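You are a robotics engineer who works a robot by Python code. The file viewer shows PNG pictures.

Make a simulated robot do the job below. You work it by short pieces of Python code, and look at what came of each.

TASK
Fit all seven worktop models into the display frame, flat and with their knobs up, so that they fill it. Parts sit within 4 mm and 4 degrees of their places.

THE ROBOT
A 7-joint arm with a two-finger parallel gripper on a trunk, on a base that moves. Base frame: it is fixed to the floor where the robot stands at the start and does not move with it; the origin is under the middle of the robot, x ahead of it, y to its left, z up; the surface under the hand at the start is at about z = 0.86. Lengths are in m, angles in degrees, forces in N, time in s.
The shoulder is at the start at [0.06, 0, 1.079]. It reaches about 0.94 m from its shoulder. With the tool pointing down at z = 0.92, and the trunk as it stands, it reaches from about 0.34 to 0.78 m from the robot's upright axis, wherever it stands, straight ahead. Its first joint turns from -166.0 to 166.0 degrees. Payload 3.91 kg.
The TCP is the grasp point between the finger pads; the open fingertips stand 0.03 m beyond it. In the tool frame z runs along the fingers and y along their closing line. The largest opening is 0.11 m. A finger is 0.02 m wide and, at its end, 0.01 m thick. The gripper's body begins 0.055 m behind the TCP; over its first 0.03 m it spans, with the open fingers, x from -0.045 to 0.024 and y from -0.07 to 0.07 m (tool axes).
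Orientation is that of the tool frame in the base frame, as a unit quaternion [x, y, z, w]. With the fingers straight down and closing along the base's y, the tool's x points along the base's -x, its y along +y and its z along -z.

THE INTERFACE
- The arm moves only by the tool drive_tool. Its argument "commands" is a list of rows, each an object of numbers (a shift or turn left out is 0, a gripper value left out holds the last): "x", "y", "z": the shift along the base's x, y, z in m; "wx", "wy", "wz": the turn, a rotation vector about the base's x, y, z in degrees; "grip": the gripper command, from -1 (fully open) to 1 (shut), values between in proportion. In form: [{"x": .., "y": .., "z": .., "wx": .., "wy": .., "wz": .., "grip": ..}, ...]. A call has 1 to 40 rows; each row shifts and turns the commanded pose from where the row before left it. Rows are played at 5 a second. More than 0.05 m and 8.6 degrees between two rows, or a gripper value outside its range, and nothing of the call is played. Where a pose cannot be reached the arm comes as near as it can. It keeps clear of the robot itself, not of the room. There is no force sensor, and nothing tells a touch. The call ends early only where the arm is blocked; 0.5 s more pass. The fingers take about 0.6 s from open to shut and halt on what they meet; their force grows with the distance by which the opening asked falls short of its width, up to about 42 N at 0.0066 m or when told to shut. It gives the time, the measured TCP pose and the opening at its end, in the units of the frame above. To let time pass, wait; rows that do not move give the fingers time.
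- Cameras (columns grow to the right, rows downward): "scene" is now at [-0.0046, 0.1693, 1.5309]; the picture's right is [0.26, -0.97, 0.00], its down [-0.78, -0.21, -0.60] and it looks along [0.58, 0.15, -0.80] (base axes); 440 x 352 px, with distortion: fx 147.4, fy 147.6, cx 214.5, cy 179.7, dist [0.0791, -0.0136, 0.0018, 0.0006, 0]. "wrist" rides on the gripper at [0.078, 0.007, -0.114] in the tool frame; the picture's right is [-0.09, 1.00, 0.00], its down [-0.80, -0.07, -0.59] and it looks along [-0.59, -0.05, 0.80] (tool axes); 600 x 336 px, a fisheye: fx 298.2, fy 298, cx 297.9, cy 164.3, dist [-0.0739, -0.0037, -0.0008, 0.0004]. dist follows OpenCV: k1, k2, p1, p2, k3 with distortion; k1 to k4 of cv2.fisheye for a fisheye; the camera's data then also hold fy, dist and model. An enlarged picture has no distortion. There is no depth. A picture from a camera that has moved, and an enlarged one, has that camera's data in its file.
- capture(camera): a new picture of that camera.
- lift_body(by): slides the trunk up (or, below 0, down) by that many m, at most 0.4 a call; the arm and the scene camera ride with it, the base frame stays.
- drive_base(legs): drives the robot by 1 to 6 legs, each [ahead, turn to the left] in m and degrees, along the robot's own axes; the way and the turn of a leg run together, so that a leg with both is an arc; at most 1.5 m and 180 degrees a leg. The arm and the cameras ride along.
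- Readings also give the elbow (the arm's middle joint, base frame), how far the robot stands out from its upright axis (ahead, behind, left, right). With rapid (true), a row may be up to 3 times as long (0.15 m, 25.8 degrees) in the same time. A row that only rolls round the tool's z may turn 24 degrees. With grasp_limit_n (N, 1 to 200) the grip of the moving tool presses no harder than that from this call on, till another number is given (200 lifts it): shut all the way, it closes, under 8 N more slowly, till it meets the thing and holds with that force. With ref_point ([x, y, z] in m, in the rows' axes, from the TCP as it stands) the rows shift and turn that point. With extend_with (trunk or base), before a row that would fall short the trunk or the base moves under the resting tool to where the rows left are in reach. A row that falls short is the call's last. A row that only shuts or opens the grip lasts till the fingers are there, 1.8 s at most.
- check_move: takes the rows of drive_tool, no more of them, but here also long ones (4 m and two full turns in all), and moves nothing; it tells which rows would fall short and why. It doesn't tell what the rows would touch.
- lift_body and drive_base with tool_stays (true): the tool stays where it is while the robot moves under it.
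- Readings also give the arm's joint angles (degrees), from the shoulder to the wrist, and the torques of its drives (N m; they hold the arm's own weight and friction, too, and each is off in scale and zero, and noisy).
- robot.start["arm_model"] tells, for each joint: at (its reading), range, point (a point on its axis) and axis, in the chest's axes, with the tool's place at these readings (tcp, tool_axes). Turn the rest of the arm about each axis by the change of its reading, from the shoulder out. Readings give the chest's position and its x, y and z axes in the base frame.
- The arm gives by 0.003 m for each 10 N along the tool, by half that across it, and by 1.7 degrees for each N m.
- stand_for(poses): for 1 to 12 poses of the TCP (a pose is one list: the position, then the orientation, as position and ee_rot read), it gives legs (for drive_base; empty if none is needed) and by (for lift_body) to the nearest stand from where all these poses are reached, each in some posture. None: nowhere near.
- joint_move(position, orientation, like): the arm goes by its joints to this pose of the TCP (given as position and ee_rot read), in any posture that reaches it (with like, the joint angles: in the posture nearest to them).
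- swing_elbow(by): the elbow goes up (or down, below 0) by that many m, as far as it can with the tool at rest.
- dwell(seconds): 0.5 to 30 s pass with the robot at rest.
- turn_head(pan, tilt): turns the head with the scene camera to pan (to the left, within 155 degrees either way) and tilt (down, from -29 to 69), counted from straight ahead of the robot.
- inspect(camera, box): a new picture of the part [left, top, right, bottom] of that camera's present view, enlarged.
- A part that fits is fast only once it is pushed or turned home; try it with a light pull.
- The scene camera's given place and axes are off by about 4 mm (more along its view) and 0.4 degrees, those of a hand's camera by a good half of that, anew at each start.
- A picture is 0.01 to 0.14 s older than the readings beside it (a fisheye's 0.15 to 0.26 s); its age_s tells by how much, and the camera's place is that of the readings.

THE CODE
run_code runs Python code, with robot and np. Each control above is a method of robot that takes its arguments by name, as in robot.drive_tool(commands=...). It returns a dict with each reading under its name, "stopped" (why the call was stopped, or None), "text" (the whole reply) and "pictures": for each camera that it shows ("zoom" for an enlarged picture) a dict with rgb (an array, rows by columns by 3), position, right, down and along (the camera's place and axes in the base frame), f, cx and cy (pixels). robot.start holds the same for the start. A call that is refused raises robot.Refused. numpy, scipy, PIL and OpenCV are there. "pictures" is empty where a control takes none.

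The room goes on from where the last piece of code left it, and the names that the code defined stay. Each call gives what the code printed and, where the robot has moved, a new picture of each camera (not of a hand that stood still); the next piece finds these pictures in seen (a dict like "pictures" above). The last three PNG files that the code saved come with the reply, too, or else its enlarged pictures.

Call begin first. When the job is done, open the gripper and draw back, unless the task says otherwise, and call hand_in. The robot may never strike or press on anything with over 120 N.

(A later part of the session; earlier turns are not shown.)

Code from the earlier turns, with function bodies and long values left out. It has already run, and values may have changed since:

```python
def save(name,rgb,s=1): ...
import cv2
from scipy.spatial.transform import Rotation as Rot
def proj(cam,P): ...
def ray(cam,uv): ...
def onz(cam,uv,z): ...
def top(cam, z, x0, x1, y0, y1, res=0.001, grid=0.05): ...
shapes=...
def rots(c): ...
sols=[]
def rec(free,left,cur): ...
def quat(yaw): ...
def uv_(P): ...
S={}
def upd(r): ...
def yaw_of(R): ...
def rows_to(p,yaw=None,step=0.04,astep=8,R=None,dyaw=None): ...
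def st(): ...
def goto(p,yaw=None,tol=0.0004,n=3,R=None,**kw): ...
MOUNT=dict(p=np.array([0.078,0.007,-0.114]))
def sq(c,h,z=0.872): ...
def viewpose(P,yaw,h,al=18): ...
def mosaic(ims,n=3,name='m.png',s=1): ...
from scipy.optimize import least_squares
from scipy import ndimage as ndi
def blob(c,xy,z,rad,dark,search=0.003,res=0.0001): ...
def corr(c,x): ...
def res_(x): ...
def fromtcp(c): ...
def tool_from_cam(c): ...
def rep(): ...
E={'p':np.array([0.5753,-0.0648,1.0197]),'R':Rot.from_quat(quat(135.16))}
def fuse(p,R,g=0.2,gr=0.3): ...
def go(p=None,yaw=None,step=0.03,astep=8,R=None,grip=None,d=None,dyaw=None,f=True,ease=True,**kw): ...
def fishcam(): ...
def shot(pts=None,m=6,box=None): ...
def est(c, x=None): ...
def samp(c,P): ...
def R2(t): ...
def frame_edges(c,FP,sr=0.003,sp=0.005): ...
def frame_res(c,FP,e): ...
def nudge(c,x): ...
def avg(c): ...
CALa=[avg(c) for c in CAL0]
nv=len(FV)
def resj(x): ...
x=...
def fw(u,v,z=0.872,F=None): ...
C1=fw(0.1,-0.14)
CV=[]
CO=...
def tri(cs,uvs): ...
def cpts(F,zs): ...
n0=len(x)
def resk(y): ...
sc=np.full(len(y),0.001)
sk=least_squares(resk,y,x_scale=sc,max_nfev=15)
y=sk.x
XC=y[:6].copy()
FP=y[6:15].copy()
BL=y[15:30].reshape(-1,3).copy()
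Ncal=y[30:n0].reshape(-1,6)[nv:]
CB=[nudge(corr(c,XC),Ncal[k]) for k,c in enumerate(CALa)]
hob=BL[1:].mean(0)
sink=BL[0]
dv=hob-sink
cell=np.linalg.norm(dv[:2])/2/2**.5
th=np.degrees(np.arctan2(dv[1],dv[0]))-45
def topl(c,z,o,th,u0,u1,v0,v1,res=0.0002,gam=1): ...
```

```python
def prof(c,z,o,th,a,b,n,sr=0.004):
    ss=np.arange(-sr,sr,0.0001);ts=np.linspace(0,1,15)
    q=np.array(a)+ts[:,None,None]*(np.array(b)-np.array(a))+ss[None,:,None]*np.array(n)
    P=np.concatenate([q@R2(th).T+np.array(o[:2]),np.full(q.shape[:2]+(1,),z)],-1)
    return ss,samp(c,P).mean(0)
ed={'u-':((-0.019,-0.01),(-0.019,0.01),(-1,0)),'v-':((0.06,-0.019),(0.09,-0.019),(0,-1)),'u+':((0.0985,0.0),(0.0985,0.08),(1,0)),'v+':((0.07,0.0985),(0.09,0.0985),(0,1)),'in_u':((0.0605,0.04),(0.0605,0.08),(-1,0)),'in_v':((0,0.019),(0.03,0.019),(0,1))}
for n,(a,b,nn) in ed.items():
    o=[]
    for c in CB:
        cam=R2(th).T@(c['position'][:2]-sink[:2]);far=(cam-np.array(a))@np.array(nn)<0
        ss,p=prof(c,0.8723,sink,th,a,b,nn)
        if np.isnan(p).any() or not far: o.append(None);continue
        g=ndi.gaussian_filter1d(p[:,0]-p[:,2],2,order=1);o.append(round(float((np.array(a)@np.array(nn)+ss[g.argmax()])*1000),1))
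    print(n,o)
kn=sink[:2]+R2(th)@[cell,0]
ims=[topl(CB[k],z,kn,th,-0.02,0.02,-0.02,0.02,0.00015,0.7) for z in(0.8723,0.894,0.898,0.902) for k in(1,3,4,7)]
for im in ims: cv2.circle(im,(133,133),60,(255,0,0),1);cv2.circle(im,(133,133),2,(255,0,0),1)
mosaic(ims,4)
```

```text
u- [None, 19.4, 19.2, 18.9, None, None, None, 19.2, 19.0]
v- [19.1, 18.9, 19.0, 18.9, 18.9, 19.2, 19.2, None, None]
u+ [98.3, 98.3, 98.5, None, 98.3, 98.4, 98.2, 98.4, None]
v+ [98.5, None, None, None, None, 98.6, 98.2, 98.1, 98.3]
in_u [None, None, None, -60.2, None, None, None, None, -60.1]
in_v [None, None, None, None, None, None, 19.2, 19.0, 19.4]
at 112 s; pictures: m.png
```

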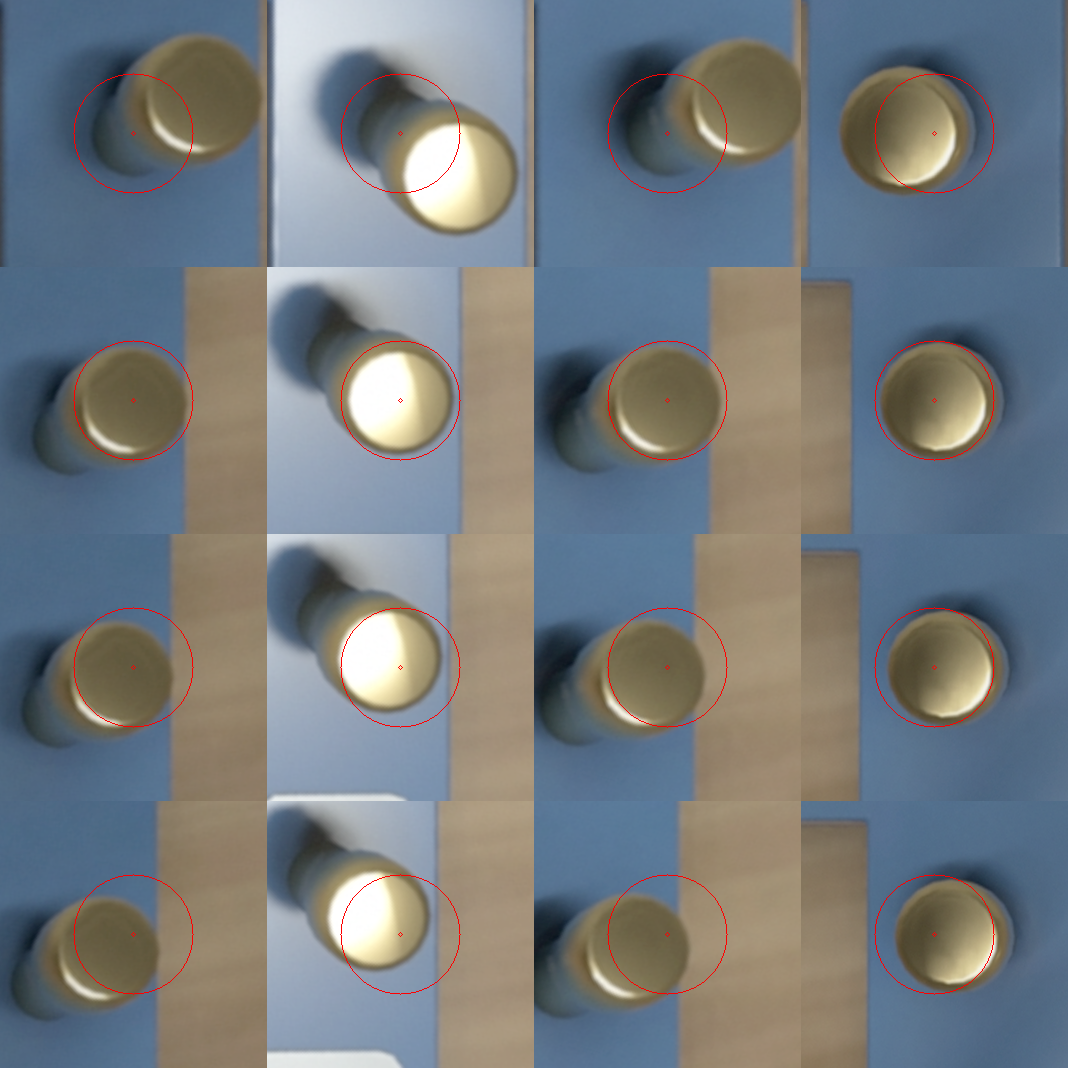

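```python
CELL=0.0397;HW=0.01905;ZP=0.8723;TH=0.0125;ZIN=0.8810
MK={'black':((0,0),(1,3),(1,1)),'orange':((0,0),(2,1),(1,1)),'blue':((2,2),(0,0),(1,2)),'brown':((0,0),(1,2),(1,1)),'green':((2,0),(0,0),(1,1)),'white':((0,1),(3,1),(1,0)),'red':((2,1),(0,1),(1,1))}
KC={'black':(2,6),'orange':(1,0),'blue':(3,4),'brown':(1,3),'green':(2,2),'white':(4,1),'red':(1,5)}
def loc(n,rc): return -(np.array(rc,float)-MK[n][2])*CELL
def marks(n):
    h=loc(n,MK[n][1]);return np.array([loc(n,MK[n][0])]+[h+np.array([a,b])*0.00646 for a in(-1,1) for b in(-1,1)])
def outline(n):
    cs=[loc(n,c) for c in shapes[n]];res=0.00005;m=np.zeros((6000,6000),np.uint8)
    for a in cs:
        for b in cs:
            if np.linalg.norm(a-b)<CELL*1.1:
                lo=np.minimum(a,b)-HW;hi=np.maximum(a,b)+HW;cv2.rectangle(m,tuple(int(round(v)) for v in lo/res+3000),tuple(int(round(v)) for v in hi/res+3000),1,-1)
    ct=cv2.approxPolyDP(cv2.findContours(m,cv2.RETR_EXTERNAL,cv2.CHAIN_APPROX_SIMPLE)[0][0],5,True)[:,0]
    return (ct-3000)*res
OL={n:outline(n) for n in shapes}
TG={n:np.array([(2-KC[n][0])*0.0398,(3-KC[n][1])*0.0398,90.*sols[0][n][0]]) for n in shapes}   # frame coords
for n in shapes:
    cs=sorted((int(round(2-q[0]/CELL)),int(round(3-q[1]/CELL))) for q in [R2(TG[n][2])@loc(n,c)+TG[n][:2] for c in shapes[n]])
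    print(n,cs==[tuple(map(int,c)) for c in sols[0][n][1]],len(OL[n]))
def pw(pose,q,z): q=np.asarray(q);return np.concatenate([q@R2(pose[2]).T+np.array(pose[:2]),np.full(q.shape[:-1]+(1,),z)],-1)
def f2w(t): return np.r_[fw(t[0],t[1])[:2],t[2]+FP[2]]
def wrap(a): return (a+180)%360-180
def w2f(t): return np.r_[(np.array(t[:2])-FP[:2])@R2(FP[2]),t[2]-FP[2]]
def cam(c):
    # camera's own orientation reading, place blended from the two readings and the filter
    R=tool_from_cam(c)[1];d=dict(c);d['position']=0.25*c['position']+0.25*(c['tcp']+R.apply(MOUNT['p']))+0.5*(c['Ep']+R.apply(MOUNT['p']))
    return corr(d,XC)
def findhob(c,xy,th,z,search=0.012,res=0.0003):
    h=0.014+search;im=topl(c,z,xy,th,-h,h,-h,h,res).astype(np.float32).mean(2)
    n=int(0.013/res);yy,xx=np.mgrid[-n:n+1,-n:n+1]*res;T=np.clip((0.0042-np.hypot(abs(xx)-0.00646,abs(yy)-0.00646))/0.0005,-1,1).astype(np.float32)
    m=cv2.matchTemplate(im,T,cv2.TM_CCOEFF_NORMED);i,j=np.unravel_index(m.argmax(),m.shape)
    return np.array(xy[:2])+R2(th)@[h-(i+n)*res,h-(j+n)*res],m.max()
def findsink(c,xy,th,z,search=0.012,res=0.0002):
    h=0.008+search;im=topl(c,z,xy,th,-h,h,-h,h,res).astype(np.float32).mean(2)
    n=int(0.007/res);yy,xx=np.mgrid[-n:n+1,-n:n+1]*res;T=np.clip((np.hypot(xx,yy)-0.0019)/0.0004,-1,1).astype(np.float32)
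    m=cv2.matchTemplate(im,T,cv2.TM_CCOEFF_NORMED);m[~np.isfinite(m)]=0;i,j=np.unravel_index(m.argmax(),m.shape)
    return np.array(xy[:2])+R2(th)@[h-(i+n)*res,h-(j+n)*res],m.max()
def fit2(q,P,w):
    qc=w@q/w.sum();pc=w@P/w.sum();a=q-qc;b=P-pc
    t=np.degrees(np.arctan2(w@(a[:,0]*b[:,1]-a[:,1]*b[:,0]),w@(a*b).sum(1)))
    return np.r_[pc-R2(t)@qc,t],np.sqrt(w@(b*b).sum(1)/(w@(a*a).sum(1)))
def locate(cs,n,pose,z,search=0.012,v=True):
    if isinstance(cs,dict): cs=[cs]
    q=marks(n);P=pw(pose,q,z)
    bs=max((findsink(c,P[0],pose[2],z,search)+(i,) for i,c in enumerate(cs)),key=lambda t:t[1]);bh=max((findhob(c,P[1:].mean(0),pose[2],z,search)+(i,) for i,c in enumerate(cs)),key=lambda t:t[1])
    if min(bs[1],bh[1])<0.6:
        if v: print(n,'marks not seen',round(bs[1],2),round(bh[1],2))
        return None
    p1,_=fit2(np.array([q[0],q[1:].mean(0)]),np.array([bs[0],bh[0]]),np.ones(2));P=pw(p1,q,z);w=np.array([4.,1,1,1,1]);sc=[]
    for j in range(5):
        b,s_=blob(cs[bs[2] if j==0 else bh[2]],P[j],z,0.0019 if j==0 else 0.0042,j==0,search=0.0015);sc.append(round(float(s_),2))
        if b is None or s_<0.85: w[j]=0
        else: P[j]=b
    if w[0]==0 or w[1:].sum()==0:
        if v: print(n,'marks poor',sc)
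        return None
    w[1:]*=4/w[1:].sum();p2,scale=fit2(q,P[:,:2],w);p2[2]=pose[2]+wrap(p2[2]-pose[2])
    if v: print(n,(p2[:2]*1000).round(2),'%.2f'%p2[2],'scale %.4f'%scale,sc)
    S['marks']=(P.copy(),w.copy())
    return p2
def draw(c,polys,gam=0.7,s=2):
    im=((c['rgb']/255.)**gam*255).astype(np.uint8);im=cv2.resize(im,None,fx=s,fy=s,interpolation=cv2.INTER_CUBIC)
    for P,col in polys:
        P=np.asarray(P);Q=np.concatenate([np.linspace(P[i],P[(i+1)%len(P)],12) for i in range(len(P))])
        cv2.polylines(im,[(((proj(c,Q)+0.5)*s-0.5)*16).astype(np.int32)],True,col,1,cv2.LINE_AA,4)
    return im
PO={'green':np.array([0.878,-0.163,5.]),'brown':np.array([0.832,-0.003,0.]),'blue':np.r_[kn,th],'orange':np.array([0.768,0.147,-8.]),'black':np.array([0.66,0.392,1.]),'white':np.array([0.563,0.552,3.]),'red':np.array([0.75,0.553,52.])}
go(d=[0,0,0.05])
go([0.75,-0.05,1.0],0,grip=-0.0)
ck=robot.check_move(commands=[dict(x=0.128,y=-0.113,wz=-80),dict(z=-0.093)]);print(ck['text'])
st()
```

```text
black True 6
orange True 6
blue True 6
brown True 8
green True 8
white True 8
red True 8
every row is in reach
t 117.9 p [0.7524, -0.0489, 1.0003] yaw 0.11 tilt [-0.    0.11] open 0.0547 q [21.3, 34.5, 15.9, 91.3, -10.8, 55.7, 9.0] base [0.1423, -0.0728, 11.1] chest [0.1411, -0.0706, 1.0795]
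at 118 s; pictures: scene, wrist
```

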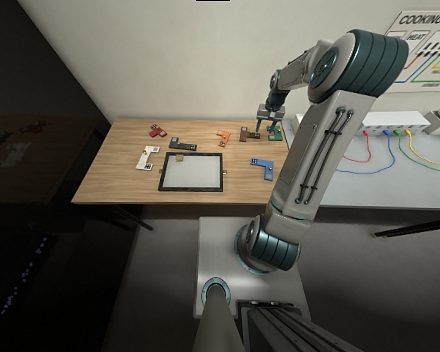

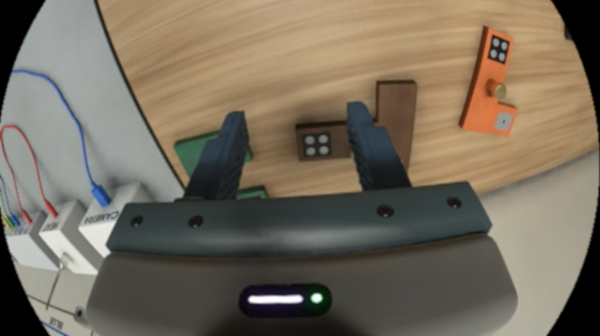

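```python
go([0.72,-0.12,1.08],-40)
c1=robot.capture(camera='wrist')['pictures']['wrist']
r=robot.inspect(camera='scene',box=[255,80,335,144]);zs=r['pictures']['zoom'];save('b.png',zs['rgb'],2)
go([0.62,0.0,1.08],-20)
r=robot.inspect(camera='scene',box=[255,80,335,144]);zs=r['pictures']['zoom'];save('b.png',zs['rgb'],2)
r=robot.inspect(camera='scene',box=[255,80,335,144])
save('a.png',robot.start['pictures']['wrist']['rgb'],2)
```

```text
at 123 s; pictures: scene, wrist, b.png, a.png
```

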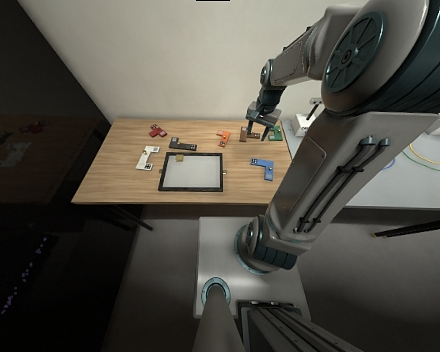

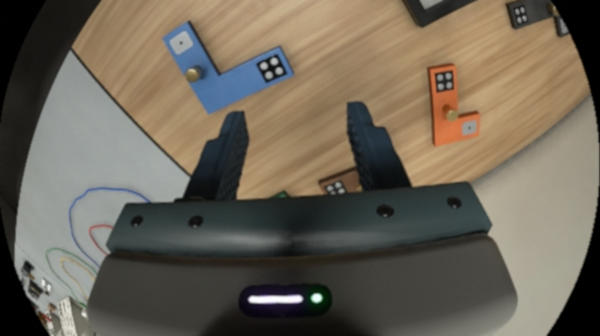

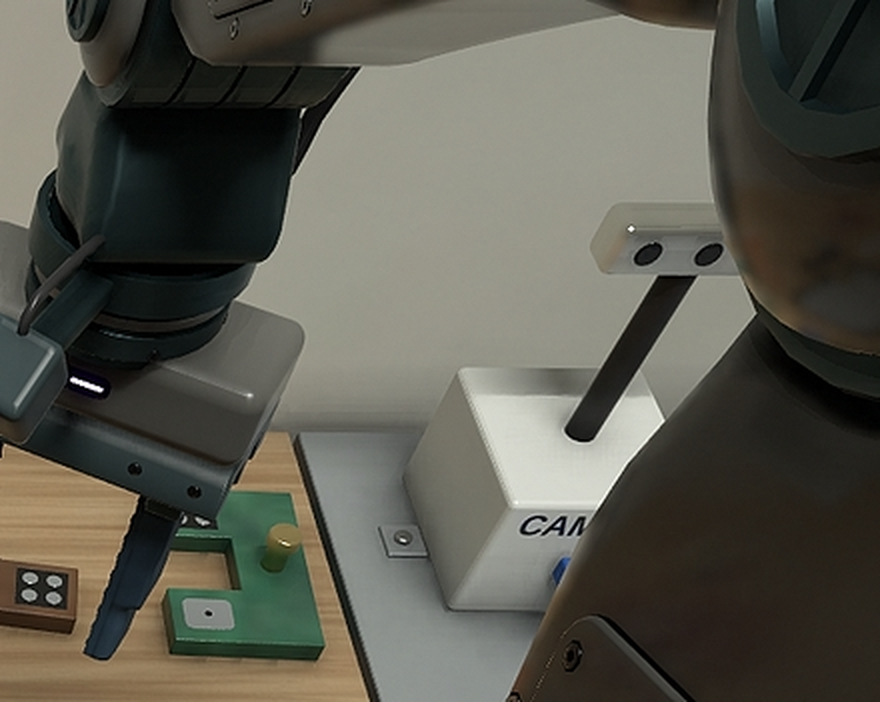

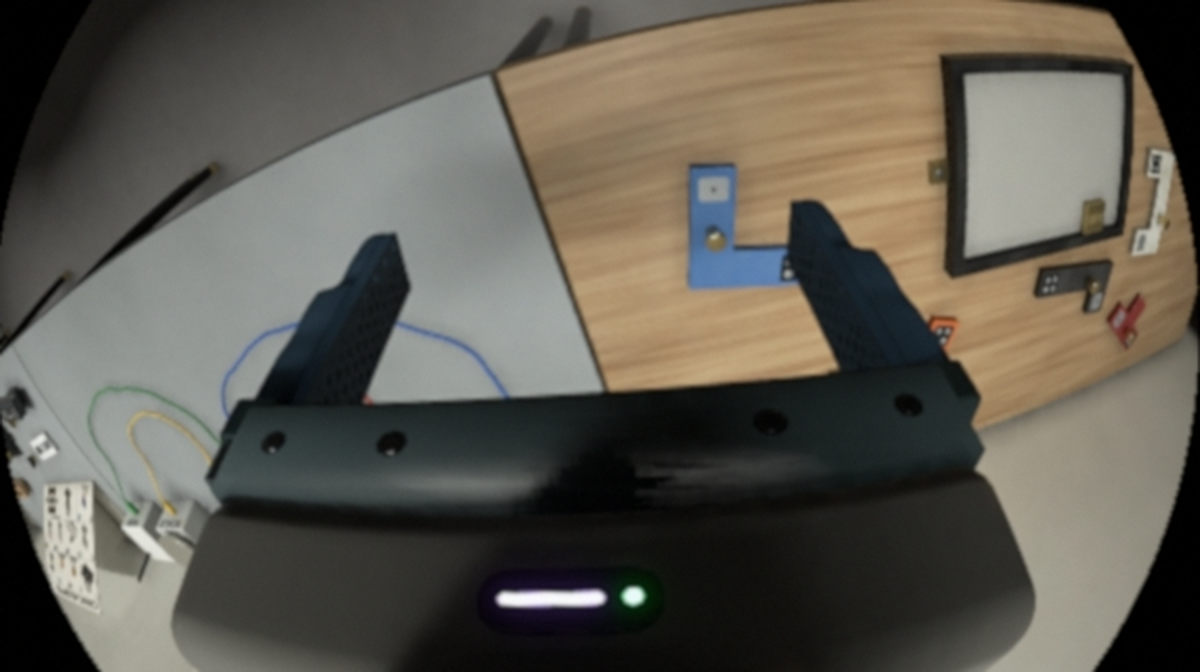

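```python
a=onz(zs,np.array([[447,608],[403,480],[295,434],[278,570]])/2,0.86);print(uv_(a))
def onvert(c,uv,xy):
    d=ray(c,uv);t=(np.array(xy[:2])-c['position'][:2])@d[:2]/(d[:2]@d[:2]);return c['position']+t*d
t=onvert(zs,np.array([512,503])/2,a[0]);print(t)
b=onz(zs,np.array([580,436])/2,t[2]);print(b,uv_(b))
h=onvert(zs,np.array([680,262])/2,b);print(h)
print(uv_(onz(zs,np.array([[592,250],[615,205]])/2,h[2]+0.01)),uv_(np.r_[PO['green'][:2],0]))
```

```text
[[ 0.81247672 -0.42079687]
 [ 0.91616679 -0.42107541]
 [ 0.95559354 -0.36622451]
 [ 0.8408812  -0.33327598]]
[ 0.87443519 -0.26916394  0.93232099]
[ 0.93479491 -0.30902976  0.93232099] [ 0.86447552 -0.47119316]
[ 0.93624467 -0.30586052  1.03019181]
[[ 0.85991096 -0.4190108 ]
 [ 0.89572711 -0.44059393]] [ 0.8347063  -0.31736161]
at 123 s; pictures: none, as the robot has not moved
```

```python
def gv(w): return float(1-2*w/0.1103)
go([0.80,-0.11,1.0],-80)
go([0.87,-0.15,0.98],-80);st()
def pshot(n,pose,z,m=4): return shot(pw(pose,OL[n],z),m)
c=pshot('green',PO['green'],ZP,12)
p=locate(cam(c),'green',PO['green'],ZP,0.02)
if p is not None: PO['green']=p
save('a.png',draw(cam(c),[(pw(PO['green'],OL['green'],ZP),(255,0,0))]))
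```

```text
t 127.8 p [0.8697, -0.1517, 0.9811] yaw -79.70 tilt [0.15 0.18] open 0.0547 q [18.5, 54.9, -0.9, 54.7, 1.0, 70.4, 71.4] base [0.1423, -0.0728, 11.1] chest [0.1412, -0.0707, 1.0793]
green [ 875.57 -159.51] 7.82 scale 0.9993 [0.99, 0.99, 0.99, 0.99, 0.99]
at 128 s; pictures: scene, wrist, a.png
```

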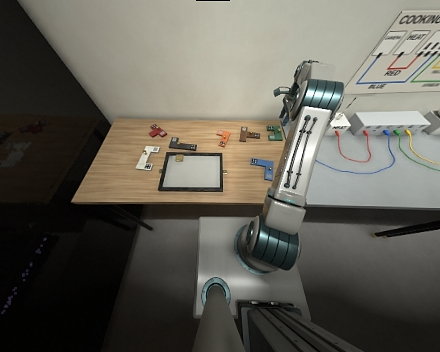

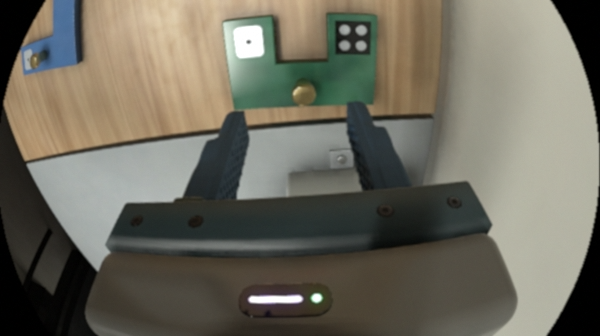

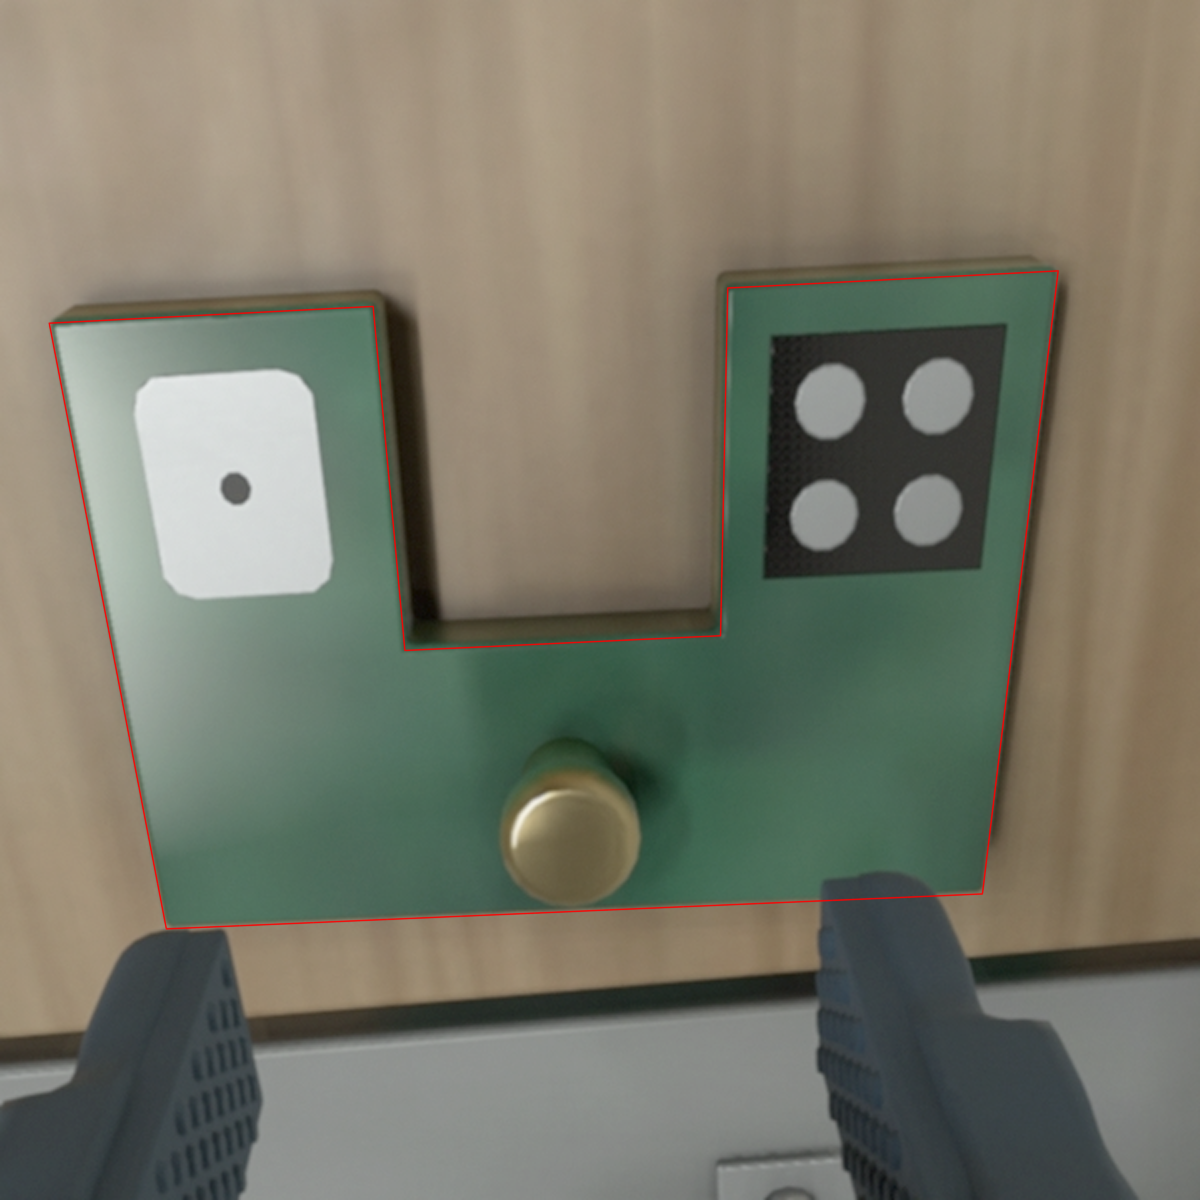

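```python
def toolcam(c):
    # corrected camera in the tool frame
    d=dict(c);d.update(position=MOUNT['p'],right=MOUNT['A'][:,0],down=MOUNT['A'][:,1],along=MOUNT['A'][:,2]);return corr(d,XC)
tc=toolcam(c)
for z in (0.028,0.03,0.032): print(z,(onz(tc,np.array([[228,932],[823,880],[263,1100],[818,1045]])/2,z)*1000).round(1).tolist())
psi=PO['green'][2]-90
go([*PO['green'][:2],0.935],psi,grip=gv(0.036));st()
c=pshot('green',PO['green'],ZP,6)
p=locate(cam(c),'green',PO['green'],ZP,0.005)
def intool(c,n,pose,z):
    cc=cam(c);tc=toolcam(c)
    Rw=np.stack([cc['right'],cc['down'],cc['along']],1);Rt=np.stack([tc['right'],tc['down'],tc['along']],1)
    M=Rt@Rw.T
    return tc['position']+M@(np.r_[pose[:2],z]-cc['position']),Rot.from_matrix(M)*Rot.from_euler('z',pose[2],degrees=True)
print(intool(c,'green',p,ZP)[0]*1000, E['p'])
save('a.png',draw(cam(c),[(pw(p,OL['green'],ZP),(255,0,0))]))
```

```text
0.028 [[10.5, -27.4, 28.0], [10.9, 27.5, 28.0], [-7.9, -27.5, 28.0], [-6.4, 27.3, 28.0]]
0.03 [[9.5, -27.9, 30.0], [10.0, 27.8, 30.0], [-9.1, -28.0, 30.0], [-7.6, 27.6, 30.0]]
0.032 [[8.6, -28.4, 32.0], [9.0, 28.1, 32.0], [-10.3, -28.5, 32.0], [-8.8, 27.9, 32.0]]
t 129.3 p [0.8732, -0.1594, 0.9345] yaw -82.30 tilt [-0.15 -0.17] open 0.0354 q [18.6, 58.8, -1.8, 54.5, 1.5, 66.7, 73.2] base [0.1423, -0.0728, 11.1] chest [0.1412, -0.0707, 1.0793]
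green marks not seen 0.22 0.23
Traceback (most recent call last):
  File "code24", line 16, in <module>
    print(intool(c,'green',p,ZP)[0]*1000, E['p'])
          ~~~~~~^^^^^^^^^^^^^^^^
  File "code24", line 15, in intool
    return tc['position']+M@(np.r_[pose[:2],z]-cc['position']),Rot.from_matrix(M)*Rot.from_euler('z',pose[2],degrees=True)
                                   ~~~~^^^^
TypeError: 'NoneType' object is not subscriptable
at 129 s; pictures: scene, wrist, 171_zoom.png
```

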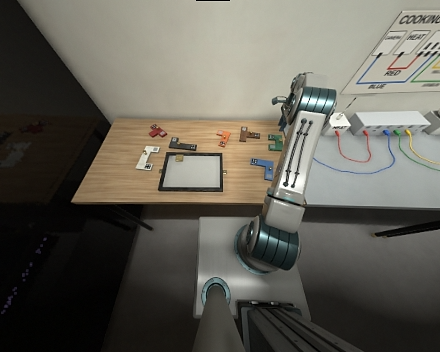

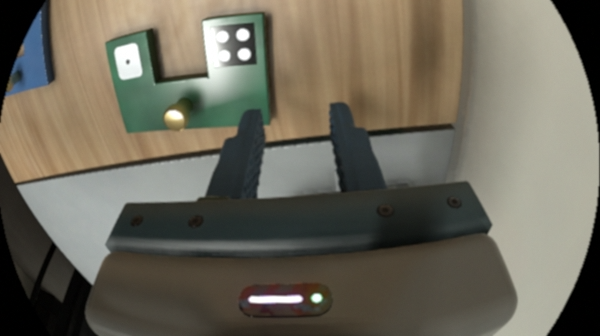

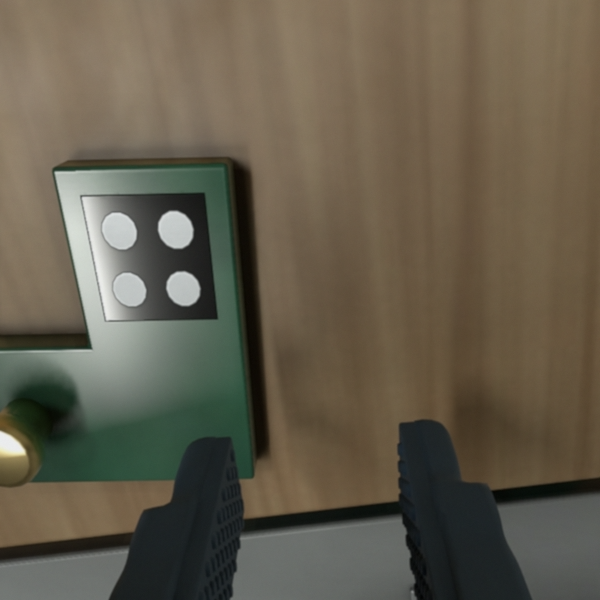

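```python
go(d=[0,0,0.05])
go([0.80,-0.16,0.985]);st()
g=np.array([0.795,-0.172,8.])
c=pshot('green',g,ZP,25)
p=locate(cam(c),'green',g,ZP,0.025)
robot.dwell(seconds=2)
c=pshot('green',g,ZP,25)
p=locate(cam(c),'green',g,ZP,0.025)
if p is not None: PO['green']=p
save('a.png',draw(cam(c),[(pw(PO['green'],OL['green'],ZP),(255,0,0))],s=1))
r=robot.inspect(camera='scene',box=[130,110,300,200]);save('b.png',top(r['pictures']['zoom'],0.872,0.25,1.0,-0.3,0.7,0.0009))
```

```text
t 132.5 p [0.7998, -0.1593, 0.9864] yaw -82.30 tilt [-0.15 -0.17] open 0.0354 q [20.1, 42.8, -0.7, 77.2, 0.3, 60.1, 72.6] base [0.1423, -0.0728, 11.1] chest [0.1411, -0.0707, 1.0794]
green [ 795.38 -166.43] 3.83 scale 0.9984 [0.99, 1.0, 0.99, 1.0, 0.99]
green [ 795.31 -166.5 ] 3.82 scale 0.9983 [0.99, 1.0, 0.99, 1.0, 0.99]
at 134 s; pictures: scene, wrist, a.png, b.png
```

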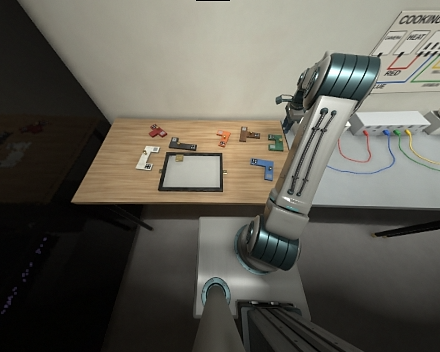

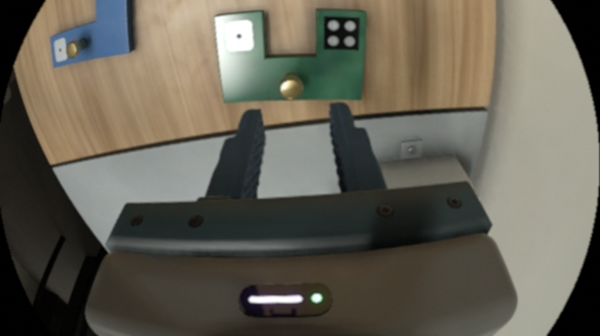

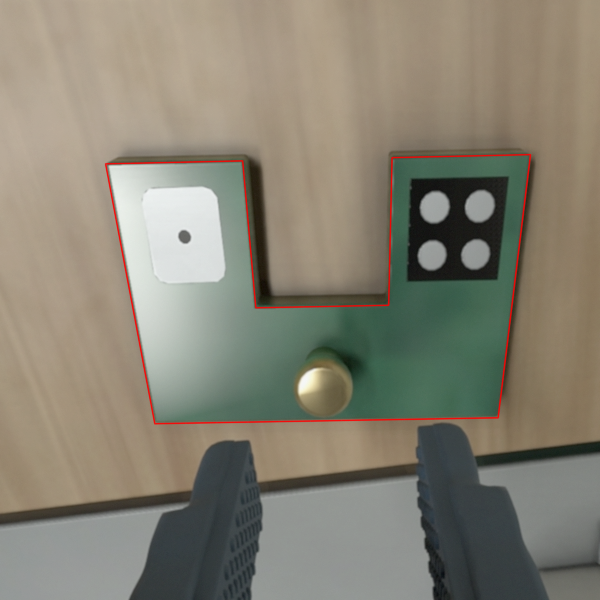

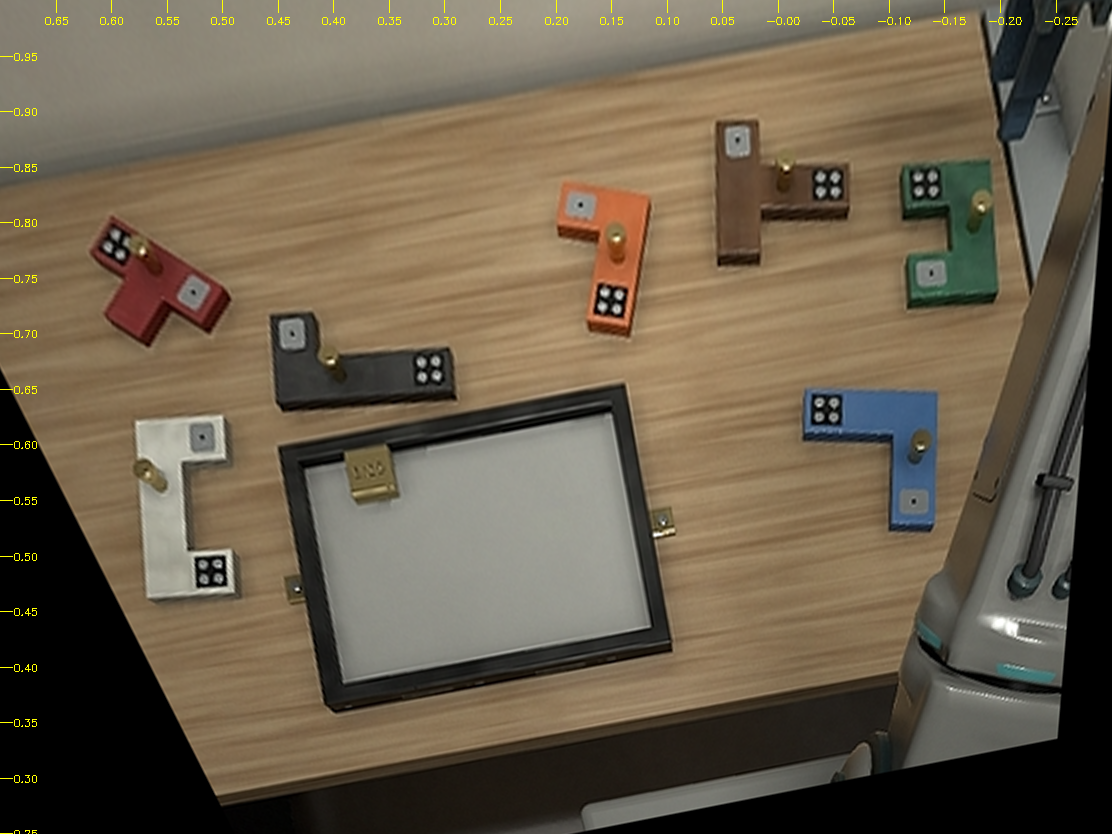

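```python
def approach(n,delta,zs=(0.935,0.907)):
    for z in zs:
        psi=PO[n][2]+delta
        go([*PO[n][:2],z],psi,step=0.015)
        c=pshot(n,PO[n],ZP,6);p=locate(cam(c),n,PO[n],ZP,0.006)
        if p is None: raise RuntimeError('piece not found')
        t=intool(c,n,p,ZP)[0];print('knob foot in tool',(t*1000).round(1),'est',(E['p']*1000).round(1))
        # horizontal offset of knob from the tool axis, in world
        off=E['R'].apply([t[0],t[1],0]);PO[n]=np.r_[E['p'][:2]+off[:2],p[2]]
    return c,p
c,p=approach('green',-90);st()
save('a.png',draw(cam(c),[(pw(p,OL['green'],ZP),(255,0,0))]))
```

```text
green [ 795.23 -166.76] 3.80 scale 0.9963 [0.98, 0.99, 0.99, 0.99, 0.99]
knob foot in tool [-0.3 -0.  62.5] est [ 795.4 -166.4  934.9]
green [ 795.55 -166.26] 3.84 scale 0.9928 [0.98, 0.99, 0.99, 0.99, 0.99]
knob foot in tool [ 0.   0.5 35.1] est [ 795.2 -166.5  907.2]
t 137.8 p [0.7959, -0.1664, 0.9079] yaw -85.95 tilt [-0.16 -0.17] open 0.0354 q [20.0, 48.3, -1.9, 80.8, 1.6, 51.1, 74.8] base [0.1423, -0.0728, 11.1] chest [0.1411, -0.0707, 1.0794]
at 138 s; pictures: scene, wrist, a.png
```

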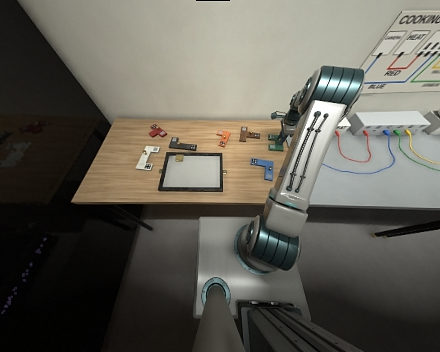

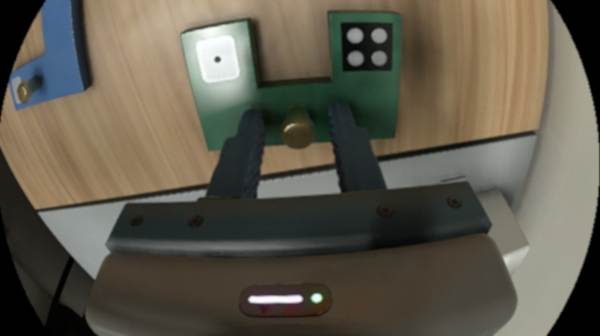

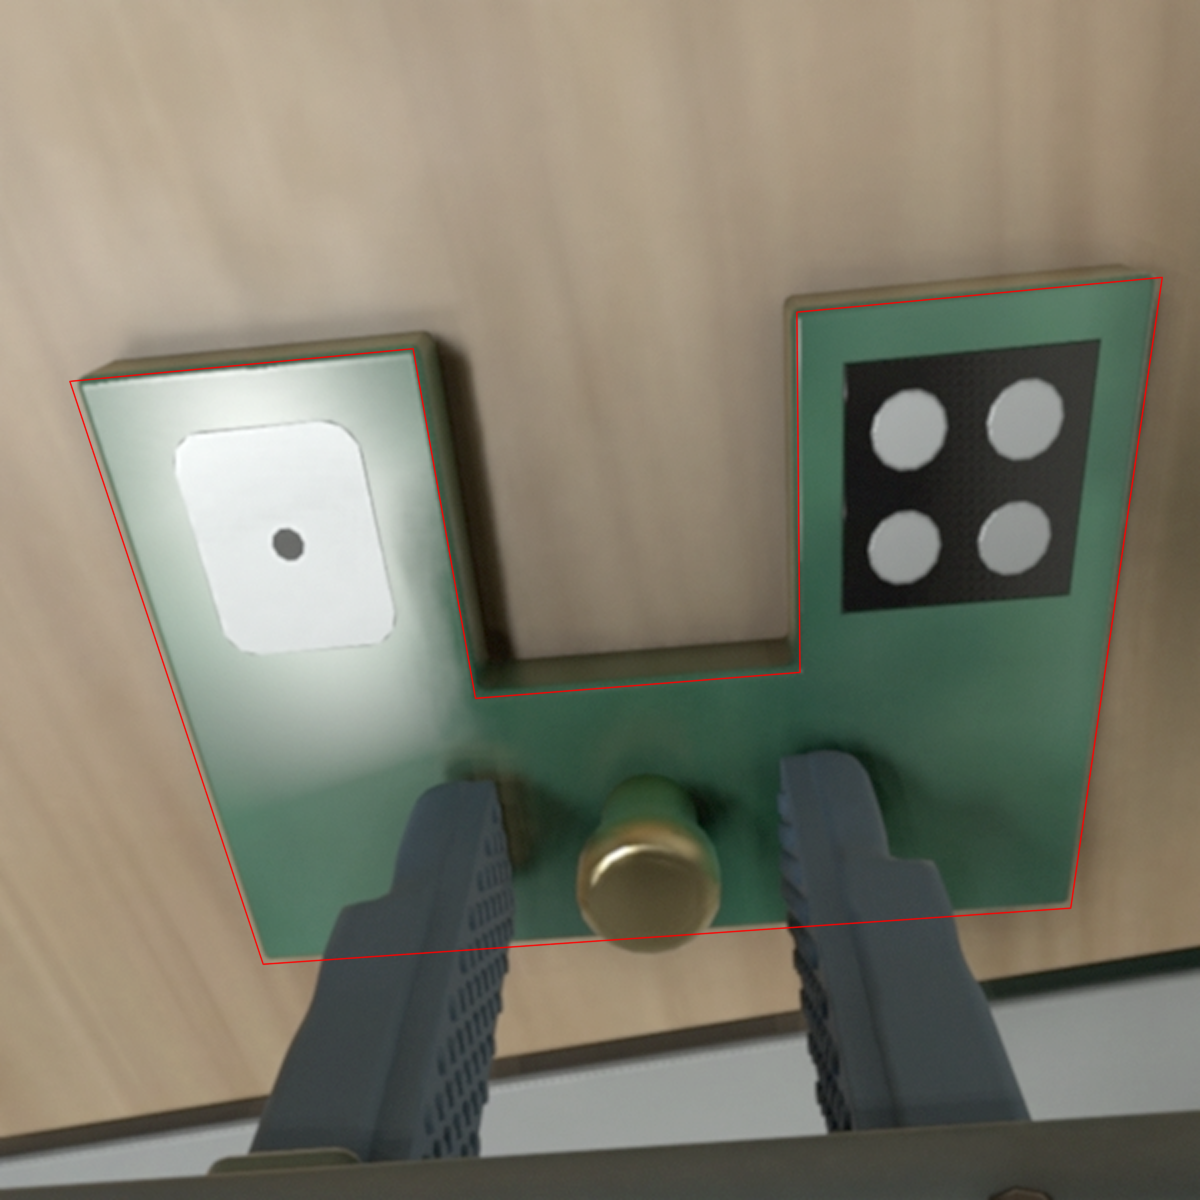

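```python
cg=c;Pg,wg=S['marks'];uvg=proj(cam(cg),Pg)
def blend(c):
    R=tool_from_cam(c)[1];d=dict(c);d['position']=0.25*c['position']+0.25*(c['tcp']+R.apply(MOUNT['p']))+0.5*(c['Ep']+R.apply(MOUNT['p']));return d
def est(c,x=None): return corr(blend(c),XC if x is None else x)
ny=len(y)
def mk(n,cell,hs):
    l=lambda rc:-(np.array(rc,float)-MK[n][2])*cell
    return np.array([l(MK[n][0])]+[l(MK[n][1])+np.array([a,b])*hs for a in(-1,1) for b in(-1,1)])
def resl(w,fix=True):
    yy=w[:ny];cell,hs,zp=w[ny:ny+3];pb=w[ny+3:ny+6];pg=w[ny+6:ny+9];N=w[ny+9:ny+15]
    o=[resk(yy)]
    Pb_=pw(pb,mk('blue',cell,hs),zp)[[0,4,3,2,1]]
    o.append(((Pb_-yy[15:30].reshape(-1,3))/[0.00005,0.00005,0.0002]).ravel())
    cc=nudge(est(cg,yy[:6]),N);o+=[N[:3]/0.0004,N[3:]/np.radians(0.05),((onz(cc,uvg,zp)-pw(pg,mk('green',cell,hs),zp))[:,:2]/0.00007).ravel()]
    if fix:o.append([(cell-0.04)/0.00002])
    return np.concatenate(o)
w0=np.r_[y,0.0398,0.0065,0.872,PO['blue'],p,np.zeros(6)];sc=np.full(len(w0),0.001);sc[[8,ny+5,ny+8]]=0.1
for fix in(False,True):
    sl=least_squares(resl,w0,x_scale=sc,max_nfev=10,args=(fix,));w=sl.x
    print(round(sl.cost,1),w[:3]*1000,np.degrees(w[3:6]));print(w[6:15].round(4),w[ny:ny+9].round(5))
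```

```text
144.3 [-0.2401652  -0.97688925 -1.13237488] [-0.34856153  0.21636147 -0.05785738]
[ 0.5056  0.2752 10.6177  0.1004  0.1404  0.0155  0.8782  0.8682  0.8587] [ 0.03989  0.00649  0.87123  0.58948 -0.11582 -1.04695  0.79539 -0.16659
  3.92797]
144.8 [-0.25353372 -1.10624263 -1.23624307] [-0.35287942  0.21902233 -0.06036149]
[ 0.5055  0.2752 10.6216  0.1005  0.1405  0.0155  0.878   0.868   0.8584] [ 0.04     0.00651  0.87065  0.58949 -0.11595 -1.04283  0.79539 -0.16664
  3.93144]
at 138 s; pictures: none, as the robot has not moved
```

```python
XC=w[:6].copy();FP=w[6:15].copy();CELL=0.04;HW=0.0192;ZP=0.8706;TH=0.0122;ZIN=FP[7]+TH
PO['blue']=w[ny+3:ny+6].copy()
def marks(n): return mk(n,CELL,0.00651)
OL={n:outline(n) for n in shapes}
TG={n:np.array([(2-KC[n][0])*CELL,(3-KC[n][1])*CELL,90.*sols[0][n][0]]) for n in shapes}
H={}
def w_from_tool(c,t,Rp):
    cc=cam(c);tc=toolcam(c)
    M=np.stack([cc['right'],cc['down'],cc['along']],1)@np.stack([tc['right'],tc['down'],tc['along']],1).T
    return cc['position']+M@(t-tc['position']),Rot.from_matrix(M)*Rp
def yaw_p(R): x=R.as_matrix()[:,0];return np.degrees(np.arctan2(x[1],x[0]))
def locz(c,n,pose,z,search=0.004):
    # locate, with the height from the scale
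    cc=cam(c)
    for i in range(2):
        p=locate(cc,n,pose,z,search,v=False)
        if p is None: return None,z
        P,w_=S['marks'];sc=fit2(marks(n),P[:,:2],w_)[1];h=cc['position'][2]-z
        z=z+h*(1-1/sc);pose=p
    return locate(cc,n,pose,z,search),z
def held(n,name=None,update=True):
    P=E['p']+E['R'].apply(H['t']);pose=np.r_[P[:2],yaw_p(E['R']*H['R'])]
    c=pshot(n,pose,P[2],6);P,Rw=w_from_tool(c,H['t'],H['R']);pose=np.r_[P[:2],yaw_p(Rw)]
    p,z=locz(c,n,pose,P[2])
    if p is None: raise RuntimeError('held piece not seen')
    t,Rp=intool(c,n,p,z)
    print(' in tool',(t*1000).round(2),'turn %.2f'%wrap(p[2]-pose[2]),'moved',((t-H['t'])*1000).round(2),'open',S['o'])
    if update: H['t']=t;H['R']=Rot.from_rotvec([0,0,-np.radians(wrap(p[2]-pose[2]))])*H['R']
    if name: save(name,draw(cam(c),[(pw(p,OL[n],z),(255,0,0))]))
    return c,p,z
def grab(n):
    go([*PO[n][:2],0.9055])
    upd(robot.drive_tool(commands=[dict(grip=gv(0.028)),dict(grip=gv(0.022)),dict(grip=gv(0.017)),dict(grip=1),{},{}]))
    upd(robot.dwell(seconds=0.5))
    c=pshot(n,PO[n],ZP,6);p,z=locz(c,n,PO[n],ZP);t,Rp=intool(c,n,p,z);H.update(t=t,R=Rp)
    print('gripped',S['o'],'z',round(z,4),(t*1000).round(2),'tilt in tool',np.degrees(Rp.as_matrix()[:2,2]).round(2),S['r']['joint torques'])
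    go(d=[0,0,0.006],step=0.003);go(d=[0,0,0.034],step=0.012);print(S['r']['joint torques'])
    return held(n,'a.png')
_=grab('green')
```

```text
green [ 794.93 -166.77] 3.79 scale 1.0000 [0.99, 1.0, 1.0, 0.99, 0.99]
gripped 0.0168 z 0.8705 [-0.34 -0.4  34.99] tilt in tool [-0.17 -0.21] [0.89, -22.3, 0.08, -7.31, -0.07, -0.21, 0.14]
[0.55, -23.7, -0.19, -9.32, -0.08, 0.17, 0.25]
green [ 795.7  -166.67] 3.88 scale 1.0000 [0.99, 1.0, 1.0, 0.99, 0.99]
 in tool [-0.39 -0.41 35.12] turn 0.01 moved [-0.05 -0.01  0.13] open 0.0168
at 145 s; pictures: scene, wrist, a.png
```

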